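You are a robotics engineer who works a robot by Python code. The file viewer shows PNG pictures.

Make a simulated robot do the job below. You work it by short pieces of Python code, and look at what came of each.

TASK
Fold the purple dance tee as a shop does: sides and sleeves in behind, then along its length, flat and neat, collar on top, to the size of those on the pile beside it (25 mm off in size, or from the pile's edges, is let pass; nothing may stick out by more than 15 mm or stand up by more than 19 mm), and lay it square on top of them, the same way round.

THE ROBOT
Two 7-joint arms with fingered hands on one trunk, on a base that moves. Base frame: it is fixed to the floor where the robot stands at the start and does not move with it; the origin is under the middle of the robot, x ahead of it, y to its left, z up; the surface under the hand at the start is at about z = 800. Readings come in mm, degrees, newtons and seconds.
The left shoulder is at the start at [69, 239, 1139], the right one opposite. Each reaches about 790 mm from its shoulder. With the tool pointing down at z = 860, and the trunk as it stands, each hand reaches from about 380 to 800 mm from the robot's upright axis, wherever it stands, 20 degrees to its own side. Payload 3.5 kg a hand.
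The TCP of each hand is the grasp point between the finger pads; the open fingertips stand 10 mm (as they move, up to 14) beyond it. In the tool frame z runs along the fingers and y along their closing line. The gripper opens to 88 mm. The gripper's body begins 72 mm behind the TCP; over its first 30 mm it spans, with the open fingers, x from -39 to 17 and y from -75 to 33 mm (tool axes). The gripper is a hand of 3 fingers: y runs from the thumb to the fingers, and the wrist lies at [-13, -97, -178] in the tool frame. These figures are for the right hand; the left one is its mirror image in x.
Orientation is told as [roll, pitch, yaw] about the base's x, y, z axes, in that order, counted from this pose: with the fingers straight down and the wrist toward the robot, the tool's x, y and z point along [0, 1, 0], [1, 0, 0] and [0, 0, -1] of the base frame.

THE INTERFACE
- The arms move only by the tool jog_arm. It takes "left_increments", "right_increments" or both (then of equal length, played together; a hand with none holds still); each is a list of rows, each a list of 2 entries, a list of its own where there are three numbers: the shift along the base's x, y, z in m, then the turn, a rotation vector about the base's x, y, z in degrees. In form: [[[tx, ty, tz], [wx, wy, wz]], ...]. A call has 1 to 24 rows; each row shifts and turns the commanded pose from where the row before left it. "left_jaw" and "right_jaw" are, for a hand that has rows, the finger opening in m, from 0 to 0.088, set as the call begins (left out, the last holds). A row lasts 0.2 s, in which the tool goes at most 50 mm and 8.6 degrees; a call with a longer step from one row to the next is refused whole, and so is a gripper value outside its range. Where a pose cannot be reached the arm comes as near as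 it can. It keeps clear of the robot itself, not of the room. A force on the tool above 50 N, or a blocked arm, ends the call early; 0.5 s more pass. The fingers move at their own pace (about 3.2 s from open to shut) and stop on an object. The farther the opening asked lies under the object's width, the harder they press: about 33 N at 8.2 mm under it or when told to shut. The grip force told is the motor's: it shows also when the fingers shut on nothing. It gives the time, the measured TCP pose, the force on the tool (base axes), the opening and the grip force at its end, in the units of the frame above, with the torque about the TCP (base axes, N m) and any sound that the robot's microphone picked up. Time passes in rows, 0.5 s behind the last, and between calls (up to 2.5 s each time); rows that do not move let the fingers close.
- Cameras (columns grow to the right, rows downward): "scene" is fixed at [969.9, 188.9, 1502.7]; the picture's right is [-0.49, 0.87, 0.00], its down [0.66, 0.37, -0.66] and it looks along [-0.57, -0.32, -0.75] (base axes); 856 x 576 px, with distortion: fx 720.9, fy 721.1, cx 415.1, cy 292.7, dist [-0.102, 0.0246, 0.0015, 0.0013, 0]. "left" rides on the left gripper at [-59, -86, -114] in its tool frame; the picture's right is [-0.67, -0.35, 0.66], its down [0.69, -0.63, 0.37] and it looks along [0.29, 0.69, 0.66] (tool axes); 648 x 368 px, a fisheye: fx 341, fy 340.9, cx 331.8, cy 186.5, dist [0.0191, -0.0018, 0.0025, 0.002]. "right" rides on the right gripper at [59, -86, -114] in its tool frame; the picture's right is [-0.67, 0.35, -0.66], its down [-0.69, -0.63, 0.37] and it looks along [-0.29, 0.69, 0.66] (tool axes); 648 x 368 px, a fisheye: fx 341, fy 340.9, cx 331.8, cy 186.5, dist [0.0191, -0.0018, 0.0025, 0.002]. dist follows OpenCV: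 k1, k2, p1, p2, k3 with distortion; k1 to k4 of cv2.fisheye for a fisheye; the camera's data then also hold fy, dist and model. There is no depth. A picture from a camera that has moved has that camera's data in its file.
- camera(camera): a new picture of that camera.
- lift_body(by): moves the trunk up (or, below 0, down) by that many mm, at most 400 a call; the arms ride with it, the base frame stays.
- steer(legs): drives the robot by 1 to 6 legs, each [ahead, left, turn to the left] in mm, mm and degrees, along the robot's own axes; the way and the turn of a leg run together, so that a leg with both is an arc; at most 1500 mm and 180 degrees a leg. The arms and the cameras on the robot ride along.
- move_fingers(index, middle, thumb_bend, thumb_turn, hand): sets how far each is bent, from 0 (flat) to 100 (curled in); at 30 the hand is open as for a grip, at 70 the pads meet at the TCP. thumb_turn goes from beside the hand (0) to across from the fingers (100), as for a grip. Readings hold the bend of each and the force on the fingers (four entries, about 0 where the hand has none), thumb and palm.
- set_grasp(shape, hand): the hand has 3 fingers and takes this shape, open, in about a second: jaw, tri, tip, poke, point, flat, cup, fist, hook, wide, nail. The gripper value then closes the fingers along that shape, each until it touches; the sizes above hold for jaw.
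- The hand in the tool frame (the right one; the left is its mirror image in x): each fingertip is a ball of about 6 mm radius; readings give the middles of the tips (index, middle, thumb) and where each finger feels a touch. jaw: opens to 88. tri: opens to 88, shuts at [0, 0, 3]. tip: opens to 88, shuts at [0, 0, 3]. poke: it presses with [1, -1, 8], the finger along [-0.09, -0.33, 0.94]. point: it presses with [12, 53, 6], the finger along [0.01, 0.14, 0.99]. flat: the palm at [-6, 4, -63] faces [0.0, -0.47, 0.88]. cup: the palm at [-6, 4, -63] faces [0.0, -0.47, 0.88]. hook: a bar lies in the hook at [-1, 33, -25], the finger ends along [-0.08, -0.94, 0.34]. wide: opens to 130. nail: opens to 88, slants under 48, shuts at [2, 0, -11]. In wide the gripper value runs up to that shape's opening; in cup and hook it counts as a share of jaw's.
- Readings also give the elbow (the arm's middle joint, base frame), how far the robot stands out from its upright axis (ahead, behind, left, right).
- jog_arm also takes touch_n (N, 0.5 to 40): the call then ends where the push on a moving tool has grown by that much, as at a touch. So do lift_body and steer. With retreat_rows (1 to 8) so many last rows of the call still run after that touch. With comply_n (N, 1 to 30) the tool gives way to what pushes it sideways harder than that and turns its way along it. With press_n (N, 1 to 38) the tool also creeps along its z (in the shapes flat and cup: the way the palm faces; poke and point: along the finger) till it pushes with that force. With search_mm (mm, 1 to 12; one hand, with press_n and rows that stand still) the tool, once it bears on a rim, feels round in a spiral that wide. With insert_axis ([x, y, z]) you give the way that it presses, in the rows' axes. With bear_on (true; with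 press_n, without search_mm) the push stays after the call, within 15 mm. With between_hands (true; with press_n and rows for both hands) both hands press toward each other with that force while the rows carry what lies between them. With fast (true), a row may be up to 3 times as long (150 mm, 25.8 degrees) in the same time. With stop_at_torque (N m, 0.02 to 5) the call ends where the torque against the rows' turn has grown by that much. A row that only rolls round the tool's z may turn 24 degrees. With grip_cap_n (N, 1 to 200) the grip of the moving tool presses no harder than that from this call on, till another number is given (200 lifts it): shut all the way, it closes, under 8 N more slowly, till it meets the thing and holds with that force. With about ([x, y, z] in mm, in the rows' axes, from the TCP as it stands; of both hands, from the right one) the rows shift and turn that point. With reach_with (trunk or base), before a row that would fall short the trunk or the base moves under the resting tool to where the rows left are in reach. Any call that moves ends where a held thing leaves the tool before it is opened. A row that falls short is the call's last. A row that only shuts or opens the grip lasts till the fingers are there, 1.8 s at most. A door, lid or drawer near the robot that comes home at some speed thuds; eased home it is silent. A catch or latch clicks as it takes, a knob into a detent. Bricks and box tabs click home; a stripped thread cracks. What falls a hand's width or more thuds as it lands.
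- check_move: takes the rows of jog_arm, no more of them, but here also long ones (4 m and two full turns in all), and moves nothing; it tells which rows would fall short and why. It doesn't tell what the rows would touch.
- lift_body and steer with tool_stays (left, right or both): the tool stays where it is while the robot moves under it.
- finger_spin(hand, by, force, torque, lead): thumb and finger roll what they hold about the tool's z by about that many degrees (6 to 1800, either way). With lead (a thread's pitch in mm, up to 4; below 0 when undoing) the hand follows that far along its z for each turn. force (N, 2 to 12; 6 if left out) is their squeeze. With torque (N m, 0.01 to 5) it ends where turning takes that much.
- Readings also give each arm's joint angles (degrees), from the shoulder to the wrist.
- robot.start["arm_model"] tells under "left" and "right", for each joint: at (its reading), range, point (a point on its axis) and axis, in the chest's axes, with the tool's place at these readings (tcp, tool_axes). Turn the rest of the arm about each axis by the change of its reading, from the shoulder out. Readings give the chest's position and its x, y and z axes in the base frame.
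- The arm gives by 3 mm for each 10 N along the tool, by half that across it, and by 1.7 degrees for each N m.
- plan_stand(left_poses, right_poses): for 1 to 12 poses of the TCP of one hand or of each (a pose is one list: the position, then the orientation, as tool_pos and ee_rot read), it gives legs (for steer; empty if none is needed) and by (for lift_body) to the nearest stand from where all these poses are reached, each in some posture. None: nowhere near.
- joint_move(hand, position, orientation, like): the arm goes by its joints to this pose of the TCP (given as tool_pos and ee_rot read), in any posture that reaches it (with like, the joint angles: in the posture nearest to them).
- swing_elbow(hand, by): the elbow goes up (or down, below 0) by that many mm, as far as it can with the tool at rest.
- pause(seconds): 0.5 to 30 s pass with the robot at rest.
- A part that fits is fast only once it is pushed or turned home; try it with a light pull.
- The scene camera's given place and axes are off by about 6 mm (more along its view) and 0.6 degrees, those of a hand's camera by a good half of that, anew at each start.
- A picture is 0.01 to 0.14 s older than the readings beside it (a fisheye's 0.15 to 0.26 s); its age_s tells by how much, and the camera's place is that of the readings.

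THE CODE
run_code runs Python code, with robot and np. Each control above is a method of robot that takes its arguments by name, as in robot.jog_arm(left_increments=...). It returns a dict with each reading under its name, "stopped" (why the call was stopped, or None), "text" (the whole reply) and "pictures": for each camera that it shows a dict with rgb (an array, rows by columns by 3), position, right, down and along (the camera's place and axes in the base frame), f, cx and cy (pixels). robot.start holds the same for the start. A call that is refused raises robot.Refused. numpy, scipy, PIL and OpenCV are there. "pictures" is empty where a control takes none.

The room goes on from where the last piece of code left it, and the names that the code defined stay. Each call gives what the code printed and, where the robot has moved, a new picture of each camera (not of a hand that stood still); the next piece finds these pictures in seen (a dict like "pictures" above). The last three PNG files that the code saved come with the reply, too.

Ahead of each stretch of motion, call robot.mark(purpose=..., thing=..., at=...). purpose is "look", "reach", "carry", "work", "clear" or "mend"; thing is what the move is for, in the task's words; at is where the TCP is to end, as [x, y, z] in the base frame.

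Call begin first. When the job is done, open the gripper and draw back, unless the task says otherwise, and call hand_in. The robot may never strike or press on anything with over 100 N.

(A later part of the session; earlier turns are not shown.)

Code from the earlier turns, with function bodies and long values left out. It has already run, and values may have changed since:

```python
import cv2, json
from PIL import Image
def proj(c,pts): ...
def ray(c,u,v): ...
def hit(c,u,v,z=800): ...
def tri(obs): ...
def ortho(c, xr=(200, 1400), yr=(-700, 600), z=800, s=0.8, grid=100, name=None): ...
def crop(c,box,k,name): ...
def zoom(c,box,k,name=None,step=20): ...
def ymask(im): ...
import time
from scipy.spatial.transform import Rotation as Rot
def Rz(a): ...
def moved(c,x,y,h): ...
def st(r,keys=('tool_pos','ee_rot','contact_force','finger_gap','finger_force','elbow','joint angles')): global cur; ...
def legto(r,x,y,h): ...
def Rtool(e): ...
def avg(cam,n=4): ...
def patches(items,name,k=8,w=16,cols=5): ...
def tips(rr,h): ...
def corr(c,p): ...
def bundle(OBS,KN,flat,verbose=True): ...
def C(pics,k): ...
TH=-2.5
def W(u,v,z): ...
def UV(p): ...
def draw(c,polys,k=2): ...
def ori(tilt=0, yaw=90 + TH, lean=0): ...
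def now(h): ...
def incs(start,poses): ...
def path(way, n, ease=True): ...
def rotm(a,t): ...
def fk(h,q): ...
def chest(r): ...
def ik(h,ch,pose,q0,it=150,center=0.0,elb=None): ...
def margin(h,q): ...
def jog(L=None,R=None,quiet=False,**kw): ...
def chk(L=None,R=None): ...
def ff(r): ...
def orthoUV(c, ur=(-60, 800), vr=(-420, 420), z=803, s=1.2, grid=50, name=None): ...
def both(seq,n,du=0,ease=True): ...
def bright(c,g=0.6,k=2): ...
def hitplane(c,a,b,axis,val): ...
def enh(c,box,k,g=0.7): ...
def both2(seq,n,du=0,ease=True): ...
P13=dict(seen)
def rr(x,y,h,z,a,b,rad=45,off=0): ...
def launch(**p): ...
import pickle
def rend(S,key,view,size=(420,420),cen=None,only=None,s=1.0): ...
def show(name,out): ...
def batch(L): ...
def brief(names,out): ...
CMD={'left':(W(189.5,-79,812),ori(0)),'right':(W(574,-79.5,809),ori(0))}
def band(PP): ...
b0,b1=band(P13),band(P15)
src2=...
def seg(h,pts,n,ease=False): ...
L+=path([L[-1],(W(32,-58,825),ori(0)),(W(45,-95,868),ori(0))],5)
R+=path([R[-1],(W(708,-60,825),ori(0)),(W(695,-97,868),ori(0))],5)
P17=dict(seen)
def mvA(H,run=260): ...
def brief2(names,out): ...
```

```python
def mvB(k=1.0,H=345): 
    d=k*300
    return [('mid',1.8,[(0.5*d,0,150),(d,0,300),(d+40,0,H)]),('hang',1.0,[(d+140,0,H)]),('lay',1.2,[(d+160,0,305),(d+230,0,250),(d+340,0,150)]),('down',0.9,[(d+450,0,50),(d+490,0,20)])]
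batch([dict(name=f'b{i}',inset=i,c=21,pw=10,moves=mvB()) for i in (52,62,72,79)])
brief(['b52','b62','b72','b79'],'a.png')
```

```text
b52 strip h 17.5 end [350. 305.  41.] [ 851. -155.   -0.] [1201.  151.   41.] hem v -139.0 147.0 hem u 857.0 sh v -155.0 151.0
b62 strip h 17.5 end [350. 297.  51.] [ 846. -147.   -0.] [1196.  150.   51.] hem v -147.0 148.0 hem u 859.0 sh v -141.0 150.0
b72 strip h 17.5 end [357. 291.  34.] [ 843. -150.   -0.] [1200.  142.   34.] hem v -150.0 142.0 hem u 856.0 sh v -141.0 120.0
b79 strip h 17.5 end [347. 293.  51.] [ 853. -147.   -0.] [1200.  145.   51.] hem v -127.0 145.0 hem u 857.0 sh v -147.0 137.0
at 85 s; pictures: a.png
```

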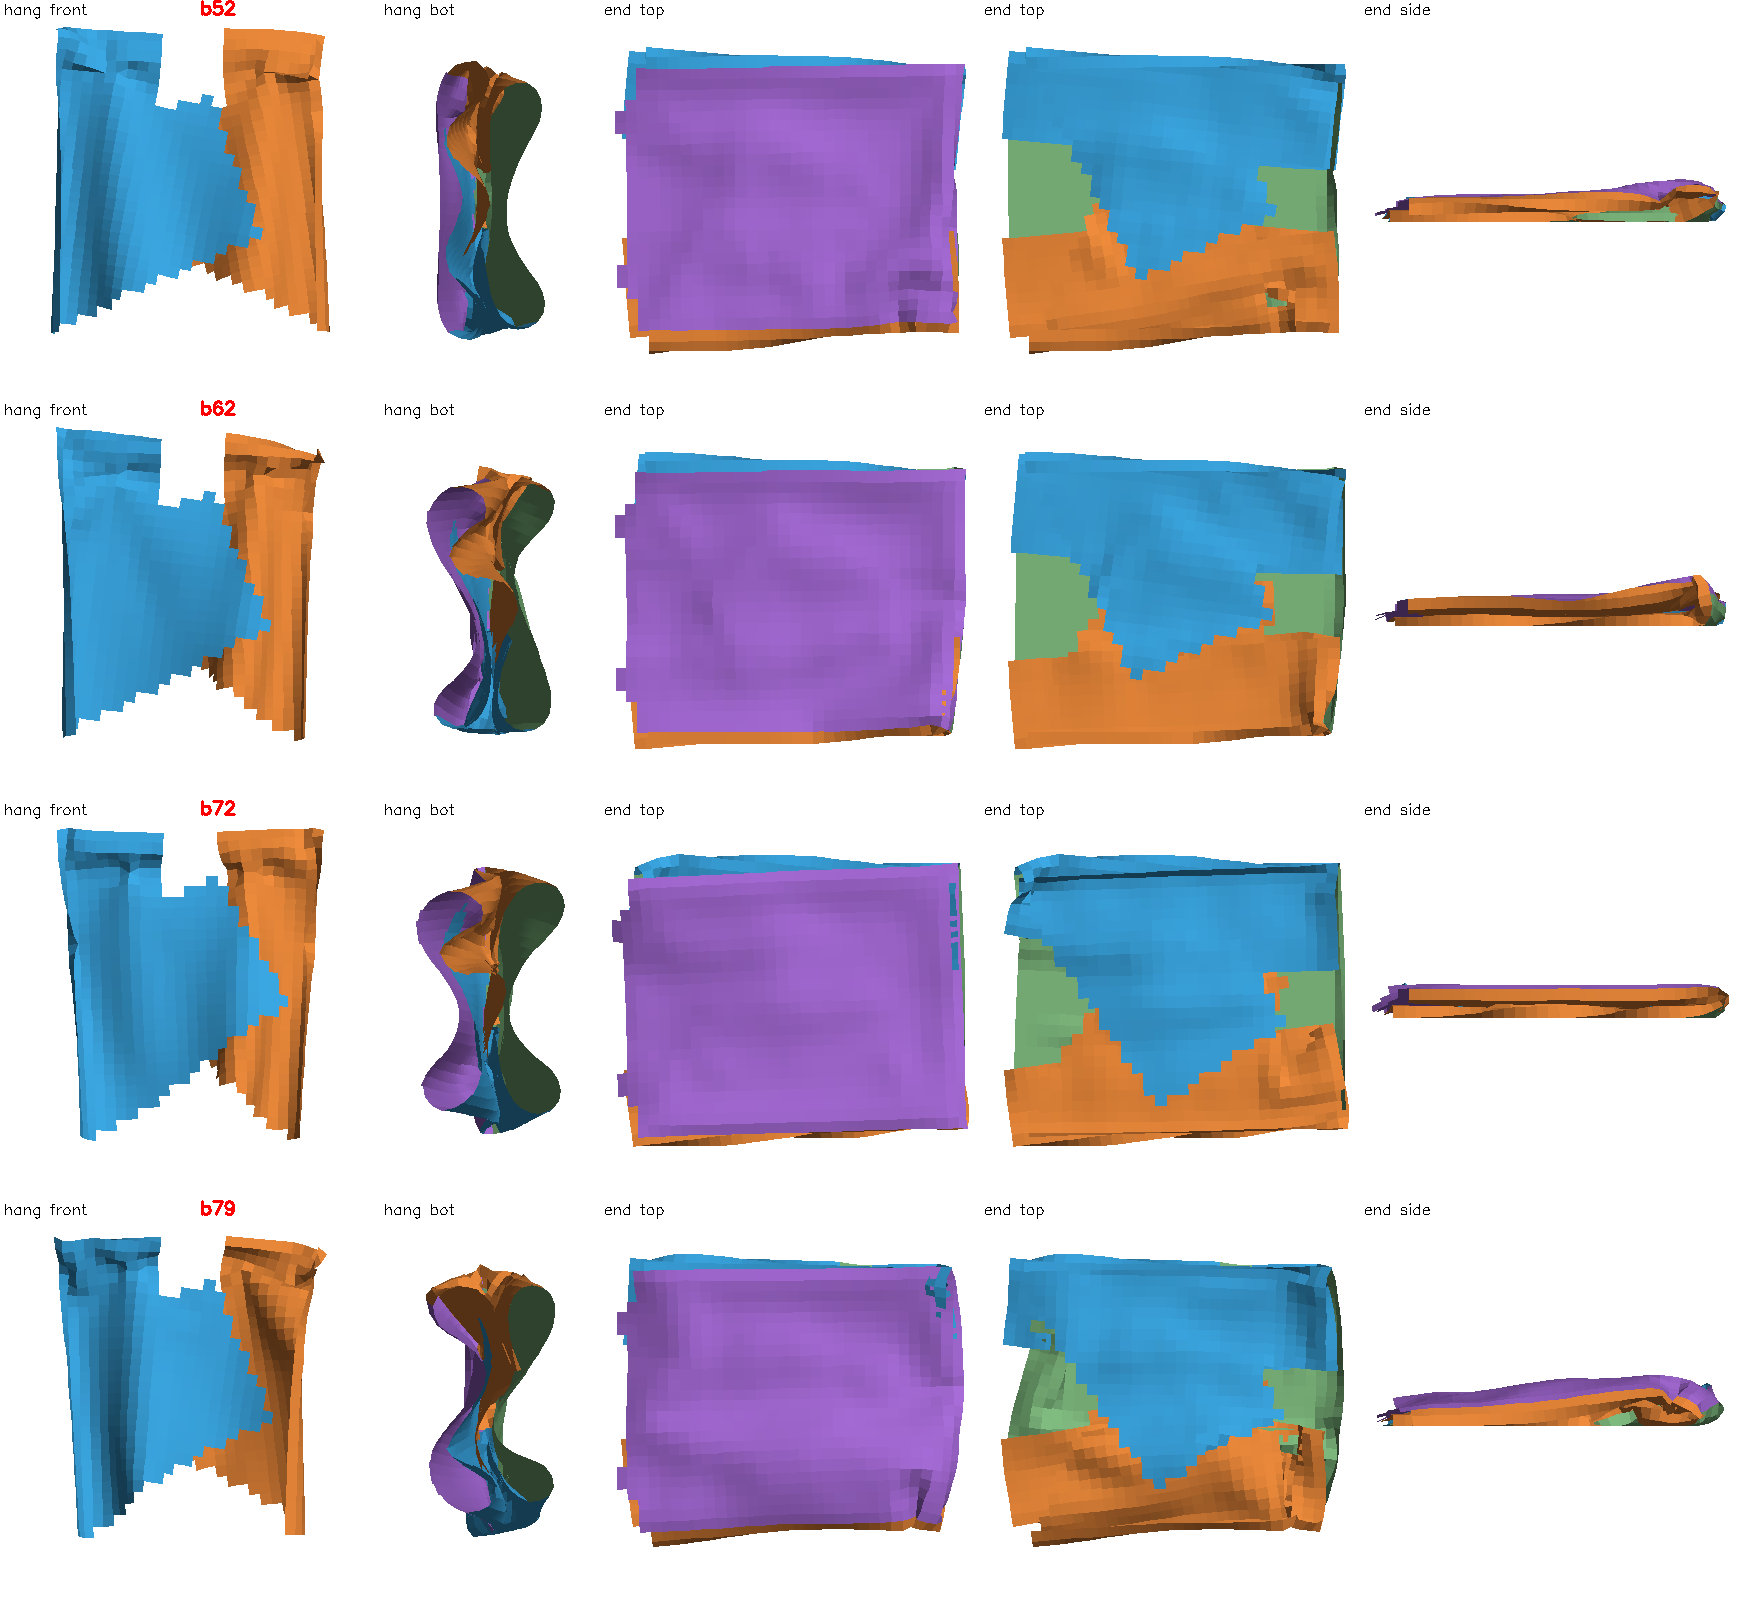

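```python
batch([dict(name='e1',inset=68,c=21,mu_c=0.35,pw=10,moves=mvB()),dict(name='e2',inset=68,c=21,mu_c=1.0,pw=10,moves=mvB()),dict(name='e3',inset=68,c=18,pw=10,moves=mvB()),dict(name='e4',inset=68,c=24,pw=10,moves=mvB())])
brief(['e1','e2','e3','e4'],'b.png')
```

```text
e1 strip h 17.6 end [351. 331.  43.] [ 851. -170.   -0.] [1201.  161.   43.] hem v -170.0 138.0 hem u 852.0 sh v -131.0 161.0
e2 strip h 17.5 end [352. 303.  40.] [ 847. -152.   -0.] [1199.  151.   40.] hem v -148.0 151.0 hem u 863.0 sh v -136.0 143.0
e3 strip h 14.6 end [349. 316.  37.] [ 853. -159.   -0.] [1202.  157.   37.] hem v -159.0 138.0 hem u 857.0 sh v -131.0 157.0
e4 strip h 20.3 end [348. 314.  40.] [ 853. -152.   -0.] [1202.  162.   40.] hem v -152.0 139.0 hem u 856.0 sh v -131.0 162.0
at 85 s; pictures: b.png
```

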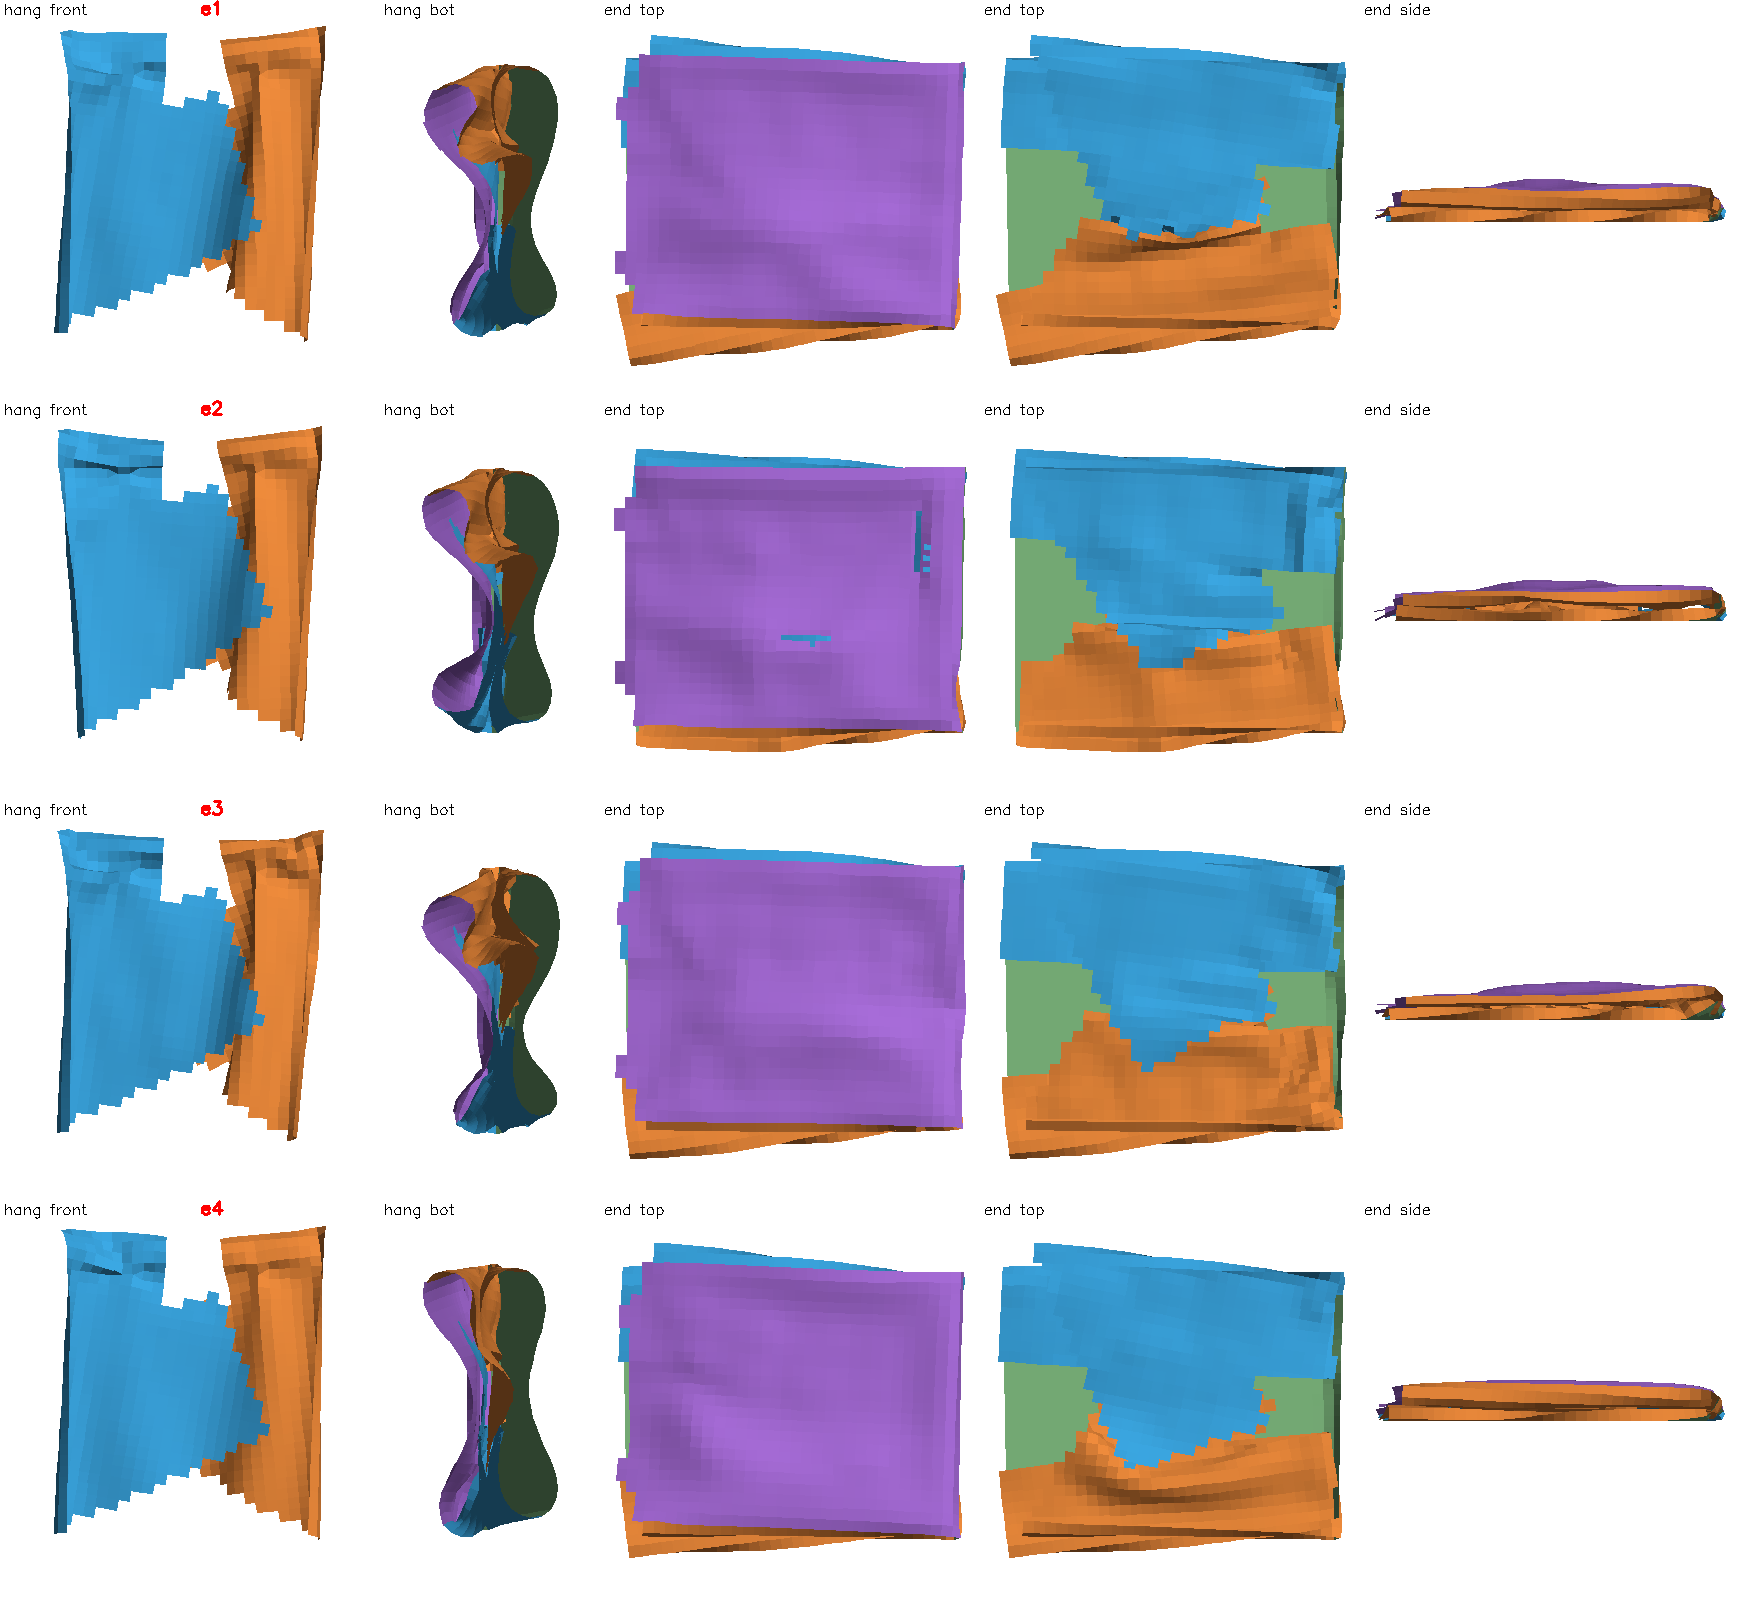

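```python
src3=src2.replace("x2=x1.copy(); x2[:,0]=um+sg*np.where(top,11,4);","x2=x1.copy(); x2[:,0]-=sg*(a-9);")
src3=src3.replace("c.strip(); c.step(0.5,damp=12)","c.strip(p.get('w',266)); c.step(0.5,damp=12)")
open('mycloth.py','w').write(src3)
def metric(name):
    S=pickle.load(open(name+'.pkl','rb')); x=S['end']; M=S['M']
    hem=M[:,0]>420; col=M[:,0]<300
    return [np.ptp(x[:,1]),-x[hem,1].min(),x[hem,1].max(),-x[col,1].min(),x[col,1].max(),x[:,2].max()]
VAR=[dict(c=21,mu_c=0.6,um=358,w=266),dict(c=19,mu_c=0.9,um=361,w=268),dict(c=23,mu_c=0.8,um=355,w=264),dict(c=21,mu_c=0.5,um=363,w=267)]
def study(tag,**p):
    L=[dict(p,**v,name=f'{tag}_{i}') for i,v in enumerate(VAR)]; batch(L)
    m=np.array([metric(q['name']) for q in L]); print(tag,'width',m[:,0].round(),'hem',m[:,1:3].round().ravel(),'col',m[:,3:5].round().ravel(),'h',m[:,5].round(),flush=True)
t0=time.time()
study('A68',inset=68,pw=10,a=48,moves=mvB())
study('A76',inset=76,pw=10,a=48,moves=mvB())
study('S72',inset=72,pw=10,a=36,moves=mvB())
print(time.time()-t0)
```

```text
A68 width [305. 279. 297. 307.] hem [133. 133. 140. 139. 133. 141. 161. 143.] col [157. 148. 140. 133. 154. 143. 154. 146.] h [31. 46. 33. 31.]
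A76 width [300. 294. 281. 284.] hem [144. 134. 137. 142. 135. 135. 134. 140.] col [166. 133. 152. 126. 146. 129. 141. 142.] h [42. 45. 37. 49.]
S72 width [301. 285. 295. 306.] hem [150. 134. 127. 141. 140. 140. 156. 144.] col [143. 151. 144. 133. 148. 147. 154. 151.] h [37. 50. 38. 31.]
321.9917109012604
at 85 s; pictures: none, as the robot has not moved
```

```python
mv4=[('mid',2.6,[(300,0,300),(610,0,625)]),('hang',1.2,[(680,0,600),(950,0,330)]),('lay',1.0,[(900,0,250),(830,0,170)]),('down',0.9,[(690,0,25)])]
batch([dict(name='f1',inset=55,c=21,pw=10,a=9,um=78,moves=mv4),dict(name='f2',inset=75,c=21,pw=10,a=9,um=84,mu_c=0.9,moves=mv4)])
rows=[]
for name in ('f1','f2'):
    S=pickle.load(open(name+'.pkl','rb')); sz=(380,400)
    rows.append(np.hstack([rend(S,'mid','front',(300,400),s=0.55),rend(S,'hang','side',(300,400),s=0.6),rend(S,'end','top',sz,s=0.8),rend(S,'end','top',sz,s=0.8,only=lambda m:(abs(m[:,1])>135)|(m[:,0]>358)),rend(S,'end','side',sz,s=0.8)])); print(np.round(metric(name)))
Image.fromarray(np.vstack(rows)).save('a.png')
brief(['A68_0','A68_1','A76_2','A76_3'],'b.png')
```

```text
[488. 246. 242. 182. 142.  72.]
[316. 158. 158. 147. 133.  35.]
A68_0 strip h 17.5 end [351. 305.  31.] [ 844. -157.   -0.] [1196.  148.   31.] hem v -131.0 123.0 hem u 856.0 sh v -157.0 148.0
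A68_1 strip h 15.6 end [364. 279.  46.] [ 838. -140.   -0.] [1201.  139.   46.] hem v -140.0 137.0 hem u 882.0 sh v -140.0 126.0
A76_2 strip h 19.7 end [353. 281.  37.] [ 837. -146.   -0.] [1191.  135.   37.] hem v -123.0 134.0 hem u 854.0 sh v -146.0 129.0
A76_3 strip h 17.7 end [365. 284.  49.] [ 840. -141.   -0.] [1205.  142.   49.] hem v -113.0 140.0 hem u 878.0 sh v -141.0 142.0
at 85 s; pictures: a.png, b.png
```

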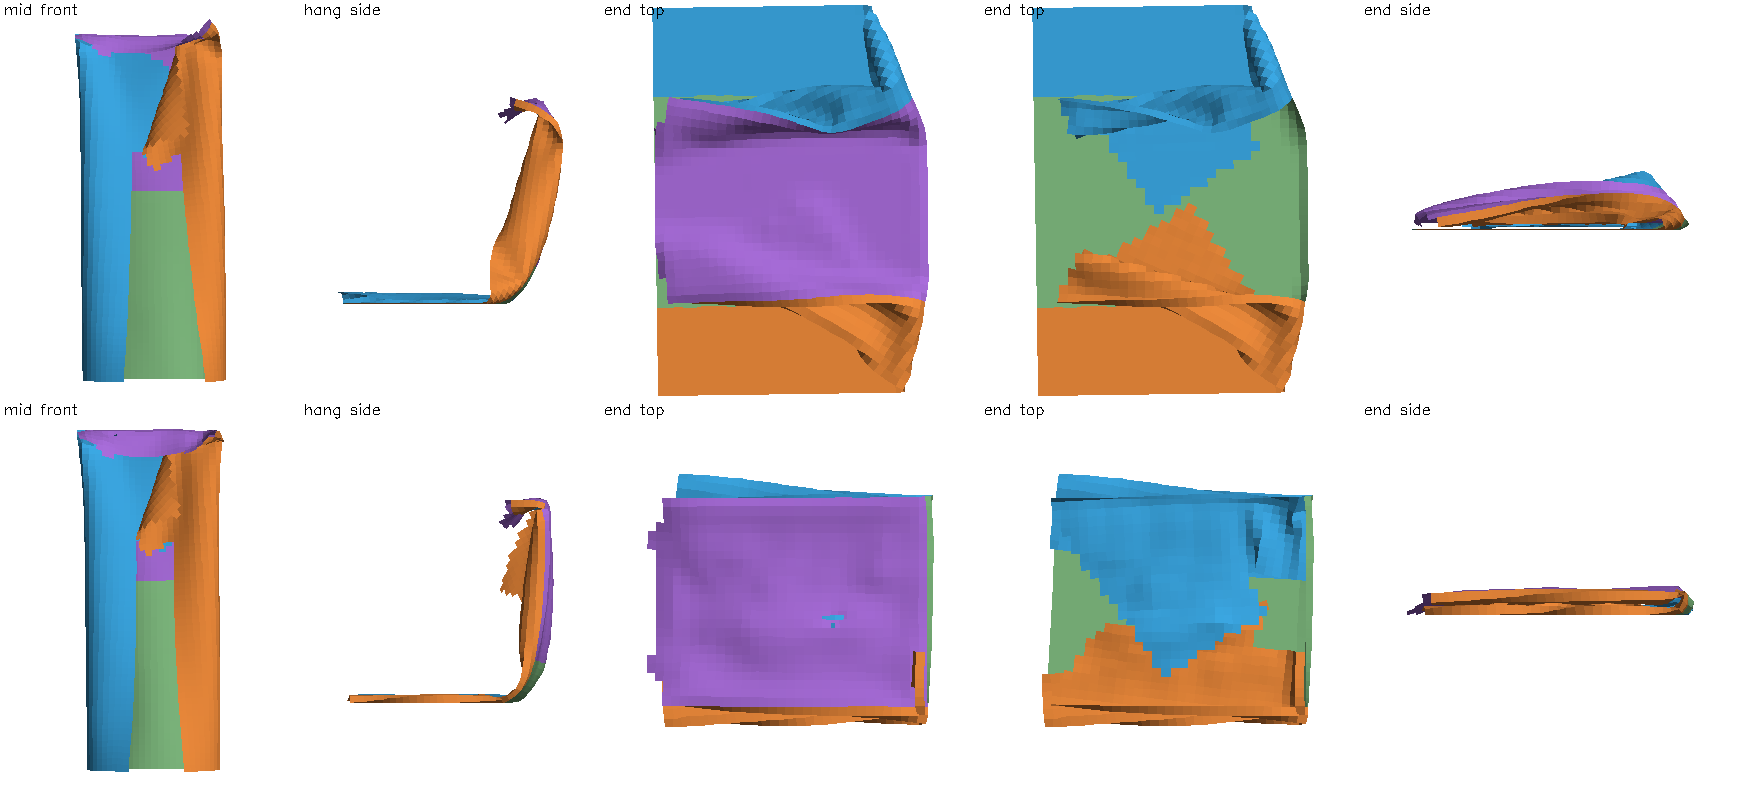

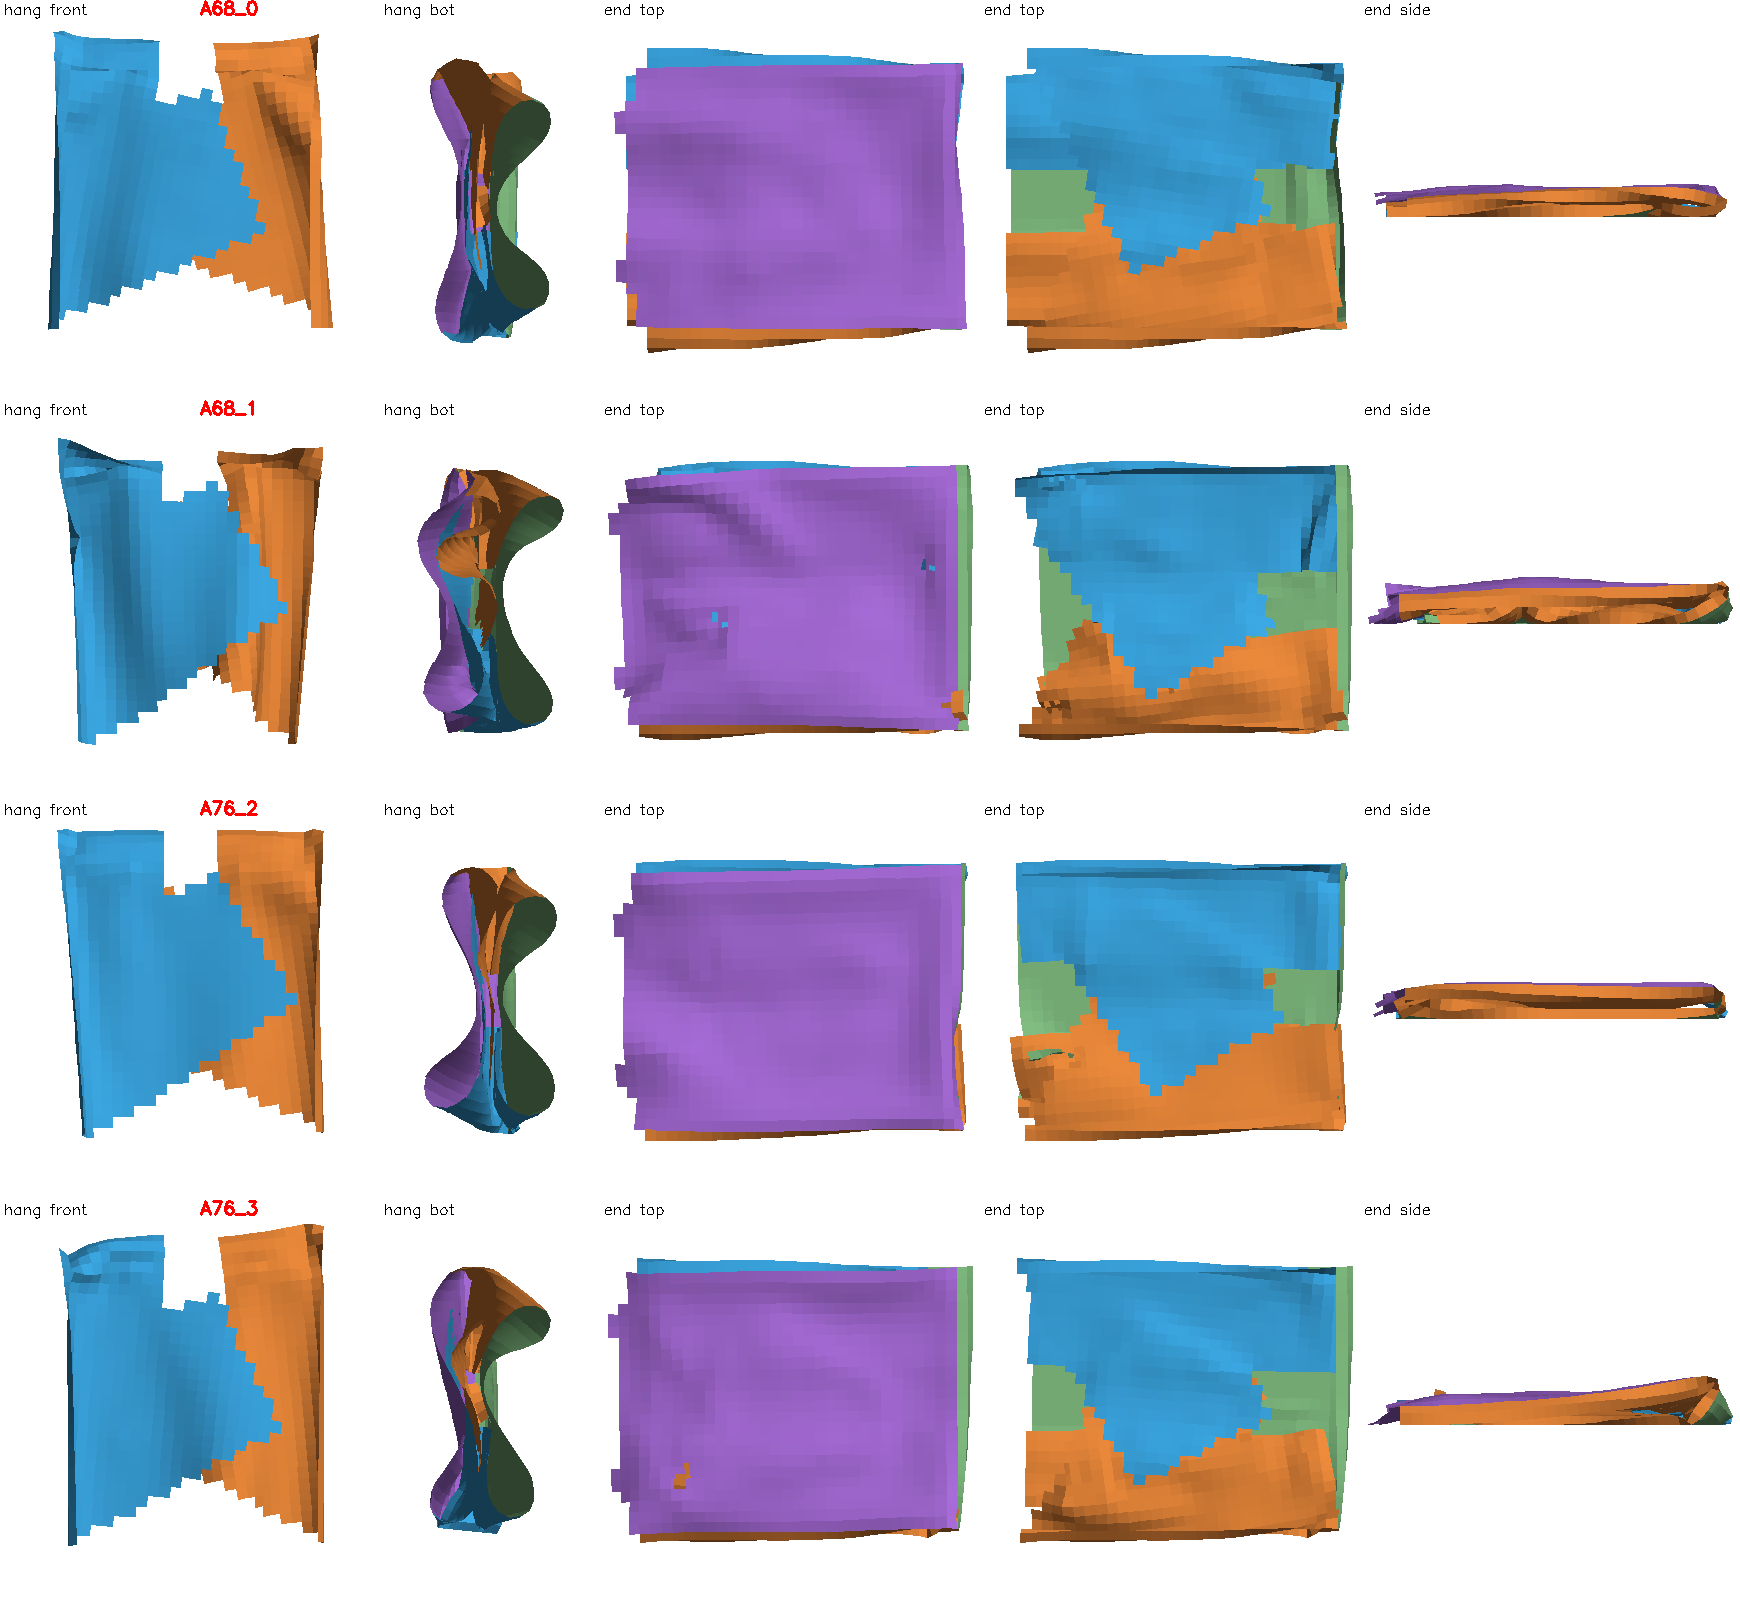

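```python
old=src3[src3.index("            k=np.where(x[:,2]+dt*v[:,2]<s.floor)[0]"):src3.index("            if target is not None")]
new=old+'''            if s.pile:
                r=10.; k=np.where((x[:,0]>s.pile-22)&(x[:,2]<57))[0]
                if len(k):
                    y=x[k]+dt*v[k]; ue=s.pile+np.interp(abs(y[:,1]),[0,50,77,92,140],[0,-4,-20,-5,15])
                    qx=ue+r-y[:,0]; qz=y[:,2]-(55-r); px=np.maximum(qx,0); pz=np.maximum(qz,0); l=np.hypot(px,pz)+1e-6; m=(l<r)
                    if m.any():
                        k=k[m]; nn=np.stack([-px[m]/l[m],0*l[m],pz[m]/l[m]],1); J=np.minimum((r-l[m])/dt,300); v[k]+=J[:,None]*nn
                        vt=v[k]-(v[k]*nn).sum(1)[:,None]*nn; lt=np.linalg.norm(vt,axis=1)+1e-6; v[k]-=vt*np.minimum(s.mu_p*J/lt,1)[:,None]
'''
src4=src3.replace(old,new).replace("s.floor=0","s.floor=0; s.pile=None").replace("if name=='lay': c.mu_t=p.get('mu_p',0.8)","c.pile=897; c.mu_p=p.get('mu_p',0.7)")
src4=src4.replace("off=np.zeros(5)","off=np.zeros(6)").replace("[0]*(5-len(w))","[0]*(6-len(w))").replace("return cen+np.stack([d[:,0],y-side*o[3],z],1)+o[:3]","t=np.radians(o[5]); return cen+np.stack([d[:,0]*np.cos(t)-z*np.sin(t),y-side*o[3],z*np.cos(t)+d[:,0]*np.sin(t)],1)+o[:3]")
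open('mycloth.py','w').write(src4)
def mvC(a,k=0.9,H=None,hl=None):
    H=H or 372-a; uf=1232-(a-10)-358
    return [('mid',1.9,[(0.5*k*290,0,150),(k*290,0,295),(k*290+45,0,H)]),('hang',1.1,[(490,0,H)]),('lay',1.2,[(580,0,H-35,0,0,4),(700,0,H-125,0,0,10)]),('down',1.0,[(uf-35,0,100,0,0,15),(uf,0,75,0,0,15)])]
t0=time.time()
study('C74',inset=74,pw=10,a=48,moves=mvC(48))
study('D74',inset=74,pw=10,a=36,moves=mvC(36))
print(time.time()-t0)
brief2([f'C74_{i}' for i in range(4)],'a.png'); brief2([f'D74_{i}' for i in range(4)],'b.png')
```

```text
C74 width [297. 299. 283. 301.] hem [133. 135. 147. 150. 133. 131. 136. 139.] col [162. 135. 149. 127. 144. 139. 162. 138.] h [84. 93. 96. 88.]
D74 width [295. 281. 285. 301.] hem [143. 139. 135. 131. 135. 140. 126. 133.] col [153. 142. 140. 141. 145. 133. 145. 155.] h [93. 98. 89. 96.]
221.95073437690735
C74_0 end [356. 297.  31.] hem v -129.0 135.0 hem u 17.0 sh v -162.0 135.0
C74_1 end [365. 299.  41.] hem v -147.0 150.0 hem u 35.0 sh v -149.0 122.0
C74_2 end [351. 283.  42.] hem v -125.0 128.0 hem u 14.0 sh v -143.0 137.0
C74_3 end [364. 301.  35.] hem v -130.0 139.0 hem u 35.0 sh v -162.0 136.0
D74_0 end [352. 295.  40.] hem v -143.0 139.0 hem u 16.0 sh v -153.0 142.0
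D74_1 end [365. 281.  45.] hem v -133.0 119.0 hem u 37.0 sh v -139.0 141.0
D74_2 end [354. 285.  36.] hem v -131.0 140.0 hem u 16.0 sh v -145.0 133.0
D74_3 end [363. 301.  42.] hem v -110.0 126.0 hem u 32.0 sh v -145.0 155.0
at 85 s; pictures: a.png, b.png
```

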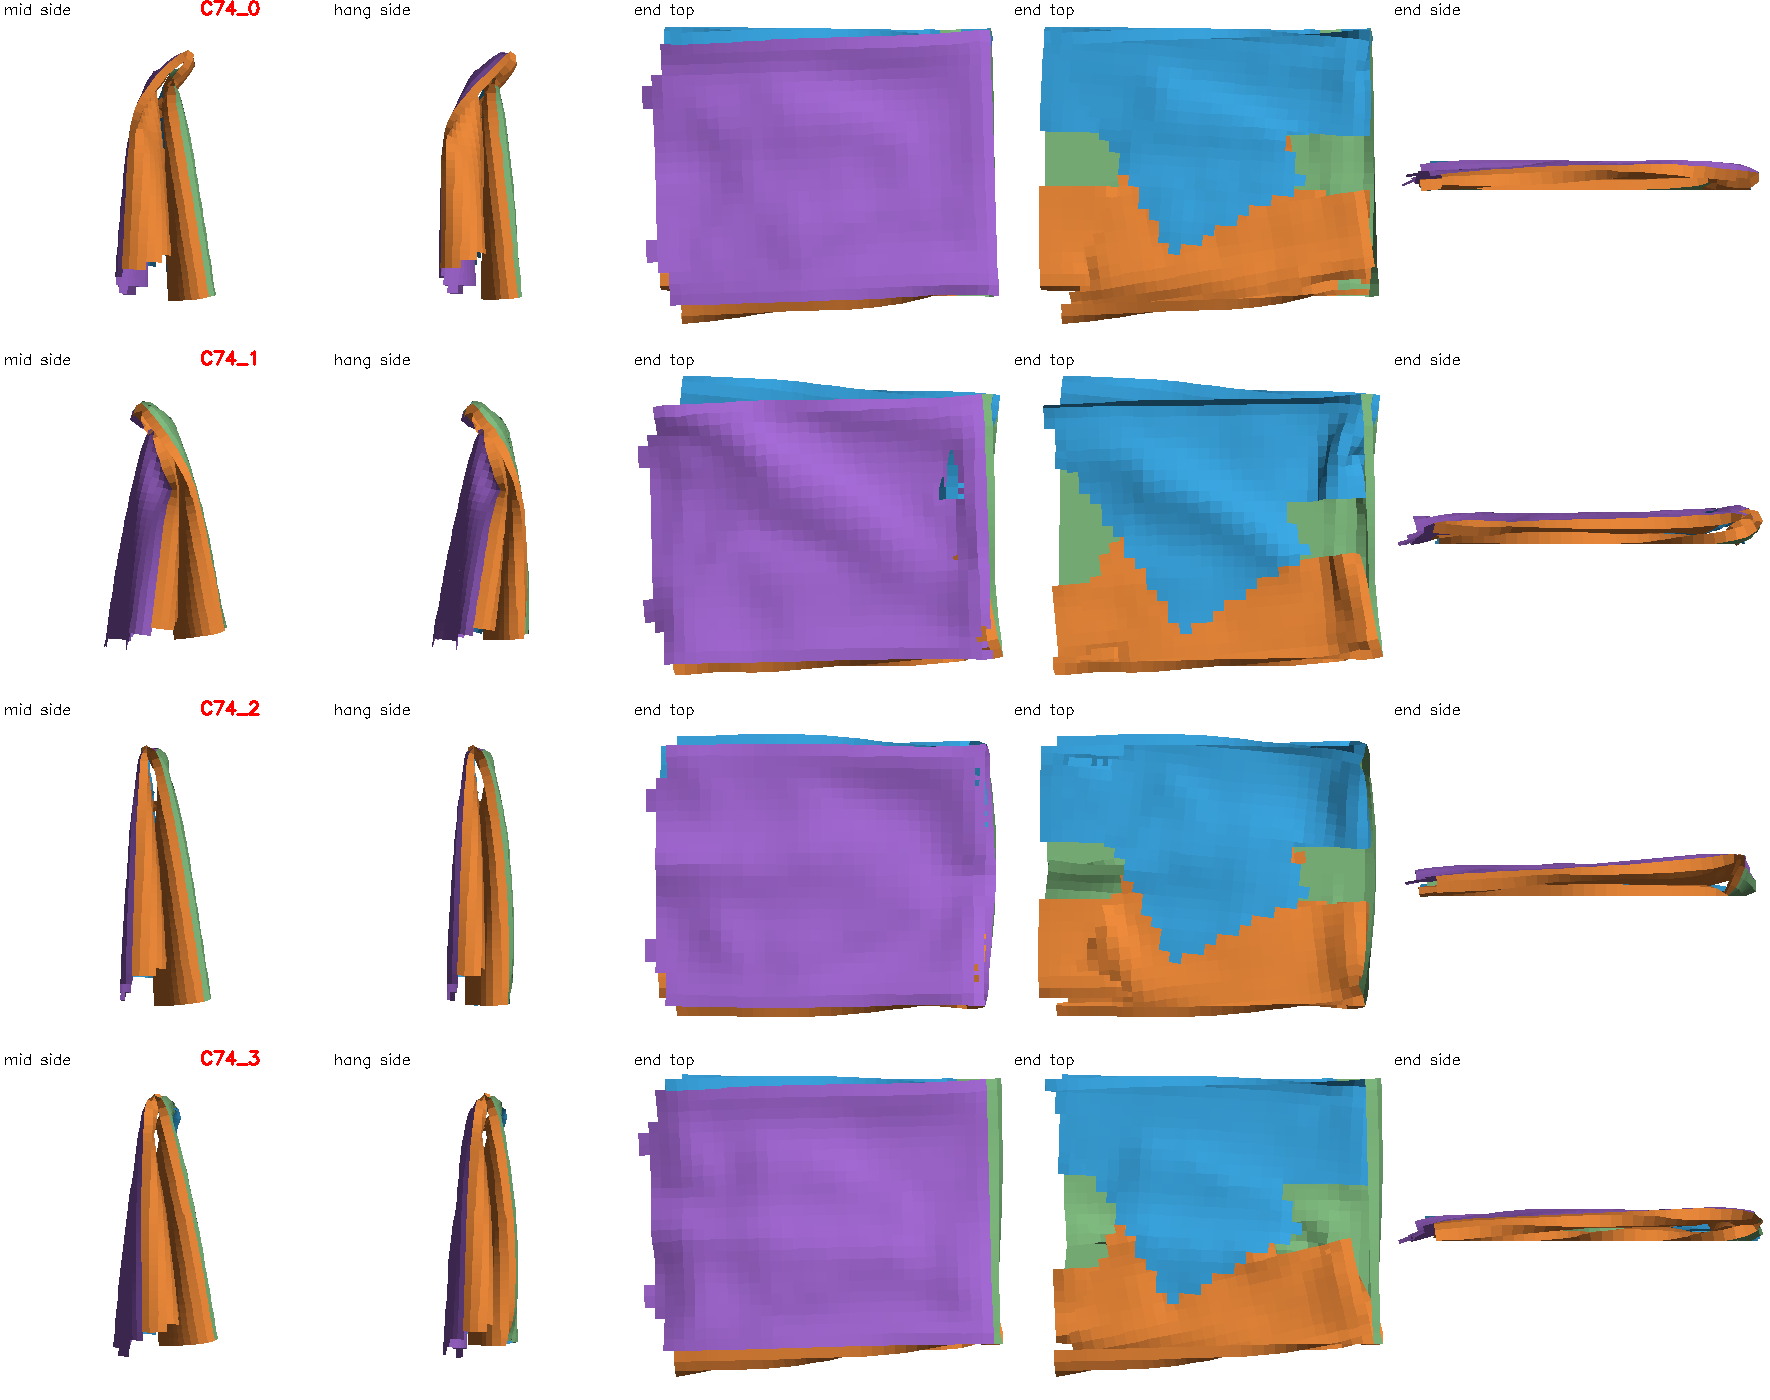

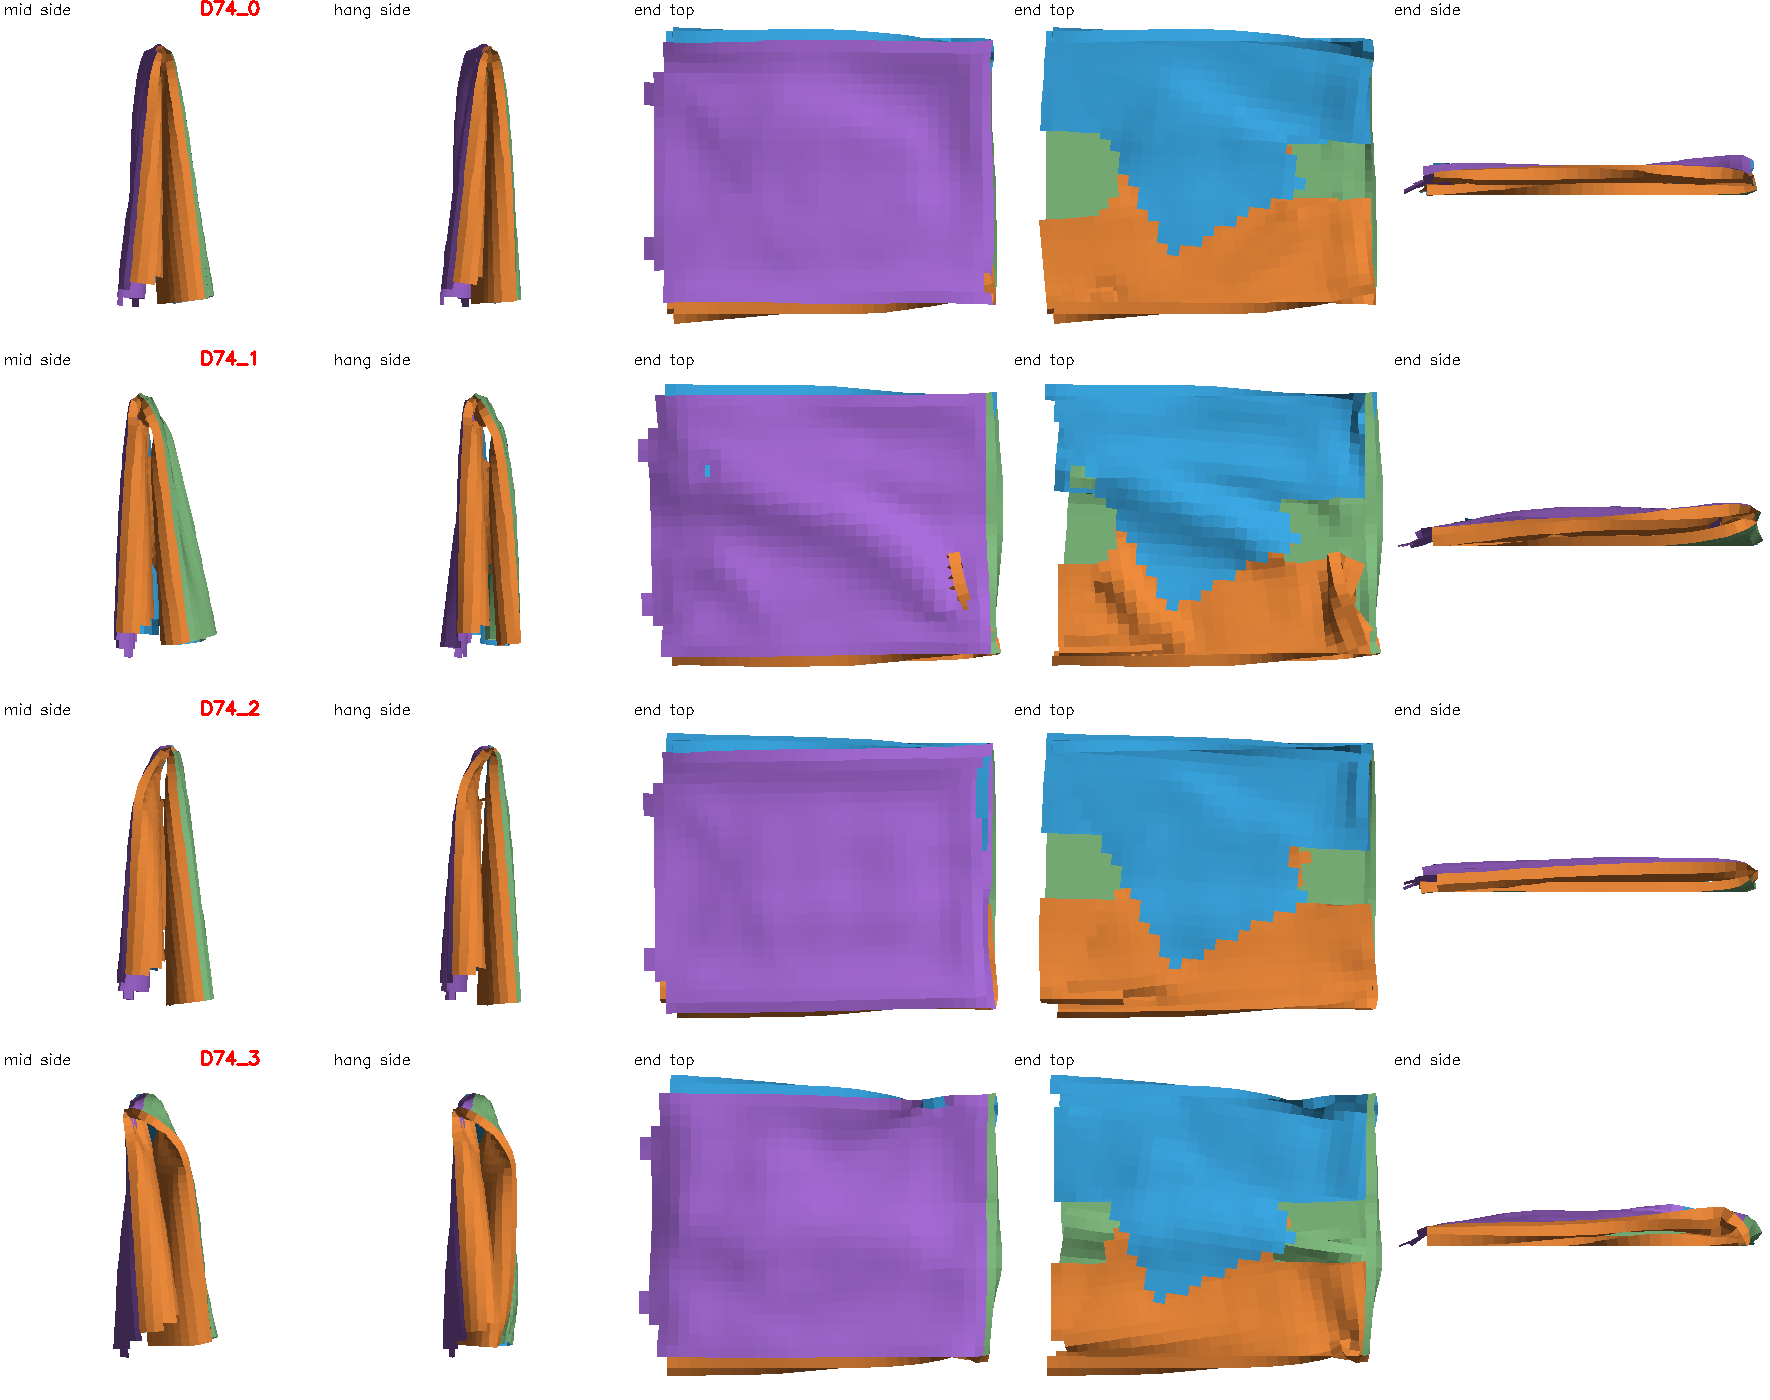

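```python
def mvD(a,k=0.9,sq=0,ln=0):
    H=372-a; uf=1232-(a-10)-358
    return [('mid',1.9,[(0.5*k*290,0,150,sq,ln),(k*290,0,295,sq,ln),(k*290+45,0,H,sq,ln)]),('hang',1.1,[(490,0,H,sq,ln)]),('lay',1.2,[(580,0,H-35,sq,ln,4),(700,0,H-125,sq/2,ln/2,10)]),('down',1.0,[(uf-35,0,100,0,0,15),(uf,0,75,0,0,15)])]
study('E_k65',inset=74,pw=10,a=40,moves=mvD(40,k=0.65))
study('E_sq4',inset=74,pw=10,a=40,moves=mvD(40,sq=4))
study('E_ln10',inset=74,pw=12,a=40,moves=mvD(40,ln=10))
study('E_80',inset=80,pw=10,a=40,moves=mvD(40))
```

```text
E_k65 width [295. 270. 288. 302.] hem [151. 136. 133. 133. 142. 140. 135. 139.] col [129. 144. 136. 133. 145. 143. 161. 141.] h [ 88. 102.  90. 119.]
E_sq4 width [294. 301. 291. 293.] hem [152. 135. 129. 131. 136. 132. 132. 140.] col [127. 143. 164. 137. 145. 146. 152. 138.] h [ 90. 103.  90. 103.]
E_ln10 width [291. 288. 290. 291.] hem [146. 136. 135. 131. 136. 134. 128. 134.] col [133. 144. 154. 134. 140. 150. 153. 138.] h [ 88.  99.  91. 121.]
E_80 width [288. 282. 288. 300.] hem [133. 135. 126. 131. 143. 140. 133. 131.] col [153. 131. 136. 146. 146. 143. 156. 144.] h [106.  95.  89.  96.]
at 85 s; pictures: none, as the robot has not moved
```

```python
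def basepose(r):
    A=np.array(r['chest axes']); hd=np.degrees(np.arctan2(-A[1][0],A[1][1])); return r['robot x, y, heading'][0],r['robot x, y, heading'][1],hd
def asif(pose,stand):  # world pose at a planned stand (u,v,phi) -> same pose relative to the present stand
    x,y,hd=basepose(cur); g=W(stand[0],stand[1],0); d=hd-(stand[2]+TH)
    return (Rz(d)@(pose[0]-g)+[x,y,0],Rot.from_euler('z',d,degrees=True)*pose[1])
def hp(u,v,z,tilt=0,lean=0,yaw=0): return (W(u,v,z),ori(tilt,TH+yaw,lean))
def short(t): return ' | '.join(l for l in t.split('\n') if 'fingertips' not in l)
def test(stand,Ls,Rs):
    return short(robot.check_move(left_increments=incs(CMD['left'],[asif(p,stand) for p in Ls]),right_increments=incs(CMD['right'],[asif(p,stand) for p in Rs]))['text'])
um=362; vl,vr=-123,-241
for stand in ((100,-630,22),(60,-660,22),(130,-610,22)):
  for lr,ll in ((13,-13),(17,-13),(20,-15)):
    Ls=[hp(um,vl,900,0,ll),hp(um,vl,812,0,ll),hp(um+125,vl,960,3,ll),hp(um+250,vl,1105,10,ll),hp(um+280,vl,1135,15,ll)]
    Rs=[hp(um,vr,900,0,lr),hp(um,vr,812,0,lr),hp(um+125,vr,960,3,lr),hp(um+250,vr,1105,10,lr+4),hp(um+280,vr,1135,15,lr+6)]
    print(stand,lr,ll,test(stand,Ls,Rs))
```

```text
(100, -630, 22) 13 -13 right hand would fall short: row 1, 2, 3 (row 1: the arm would meet the robot's body; short by 37.0 mm and 1.0 degrees; another posture of the arm reaches the last pose; with reach_with the robot looks for a place from which the rows are in reach)
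(100, -630, 22) 17 -13 right hand would fall short: row 1, 2, 3 (row 1: the arm would meet the robot's body; short by 26.0 mm and 1.0 degrees; another posture of the arm reaches the last pose; with reach_with the robot looks for a place from which the rows are in reach)
(100, -630, 22) 20 -15 right hand would fall short: row 1, 2, 3 (row 1: the arm would meet the robot's body; short by 20.0 mm and 1.0 degrees; another posture of the arm reaches the last pose; with reach_with the robot looks for a place from which the rows are in reach)
(60, -660, 22) 13 -13 right hand would fall short: row 1, 2, 3, 4, 5 (row 1: the arm would meet the robot's body; short by 49.0 mm and 2.0 degrees; no clear posture reaches the last pose from here; it does with the base 100.0 mm ahead and 0.0 to the left; with reach_with the robot looks for a place from which the rows are in reach)
(60, -660, 22) 17 -13 right hand would fall short: row 1, 2, 3, 4, 5 (row 1: the arm would meet the robot's body; short by 38.0 mm and 2.0 degrees; no clear posture reaches the last pose from here; it does with the base 100.0 mm ahead and 0.0 to the left; with reach_with the robot looks for a place from which the rows are in reach)
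(60, -660, 22) 20 -15 right hand would fall short: row 1, 2, 3, 4, 5 (row 1: the arm would meet the robot's body; short by 29.0 mm and 1.0 degrees; no clear posture reaches the last pose from here; it does with the base 100.0 mm ahead and 0.0 to the left; it does with the tool turned by [12.0, 26.0, 8.0] degrees about the base axes; with reach_with the robot looks for a place from which the rows are in reach)
(130, -610, 22) 13 -13 right hand would fall short: row 1, 2, 3 (row 1: the arm would meet the robot's body; short by 42.0 mm and 2.0 degrees; another posture of the arm reaches the last pose; with reach_with the robot looks for a place from which the rows are in reach)
(130, -610, 22) 17 -13 right hand would fall short: row 1, 2, 3 (row 1: the arm would meet the robot's body; short by 32.0 mm and 1.0 degrees; another posture of the arm reaches the last pose; with reach_with the robot looks for a place from which the rows are in reach)
(130, -610, 22) 20 -15 right hand would fall short: row 1, 2, 3 (row 1: the arm would meet the robot's body; short by 25.0 mm and 1.0 degrees; another posture of the arm reaches the last pose; with reach_with the robot looks for a place from which the rows are in reach)
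at 85 s; pictures: scene
```

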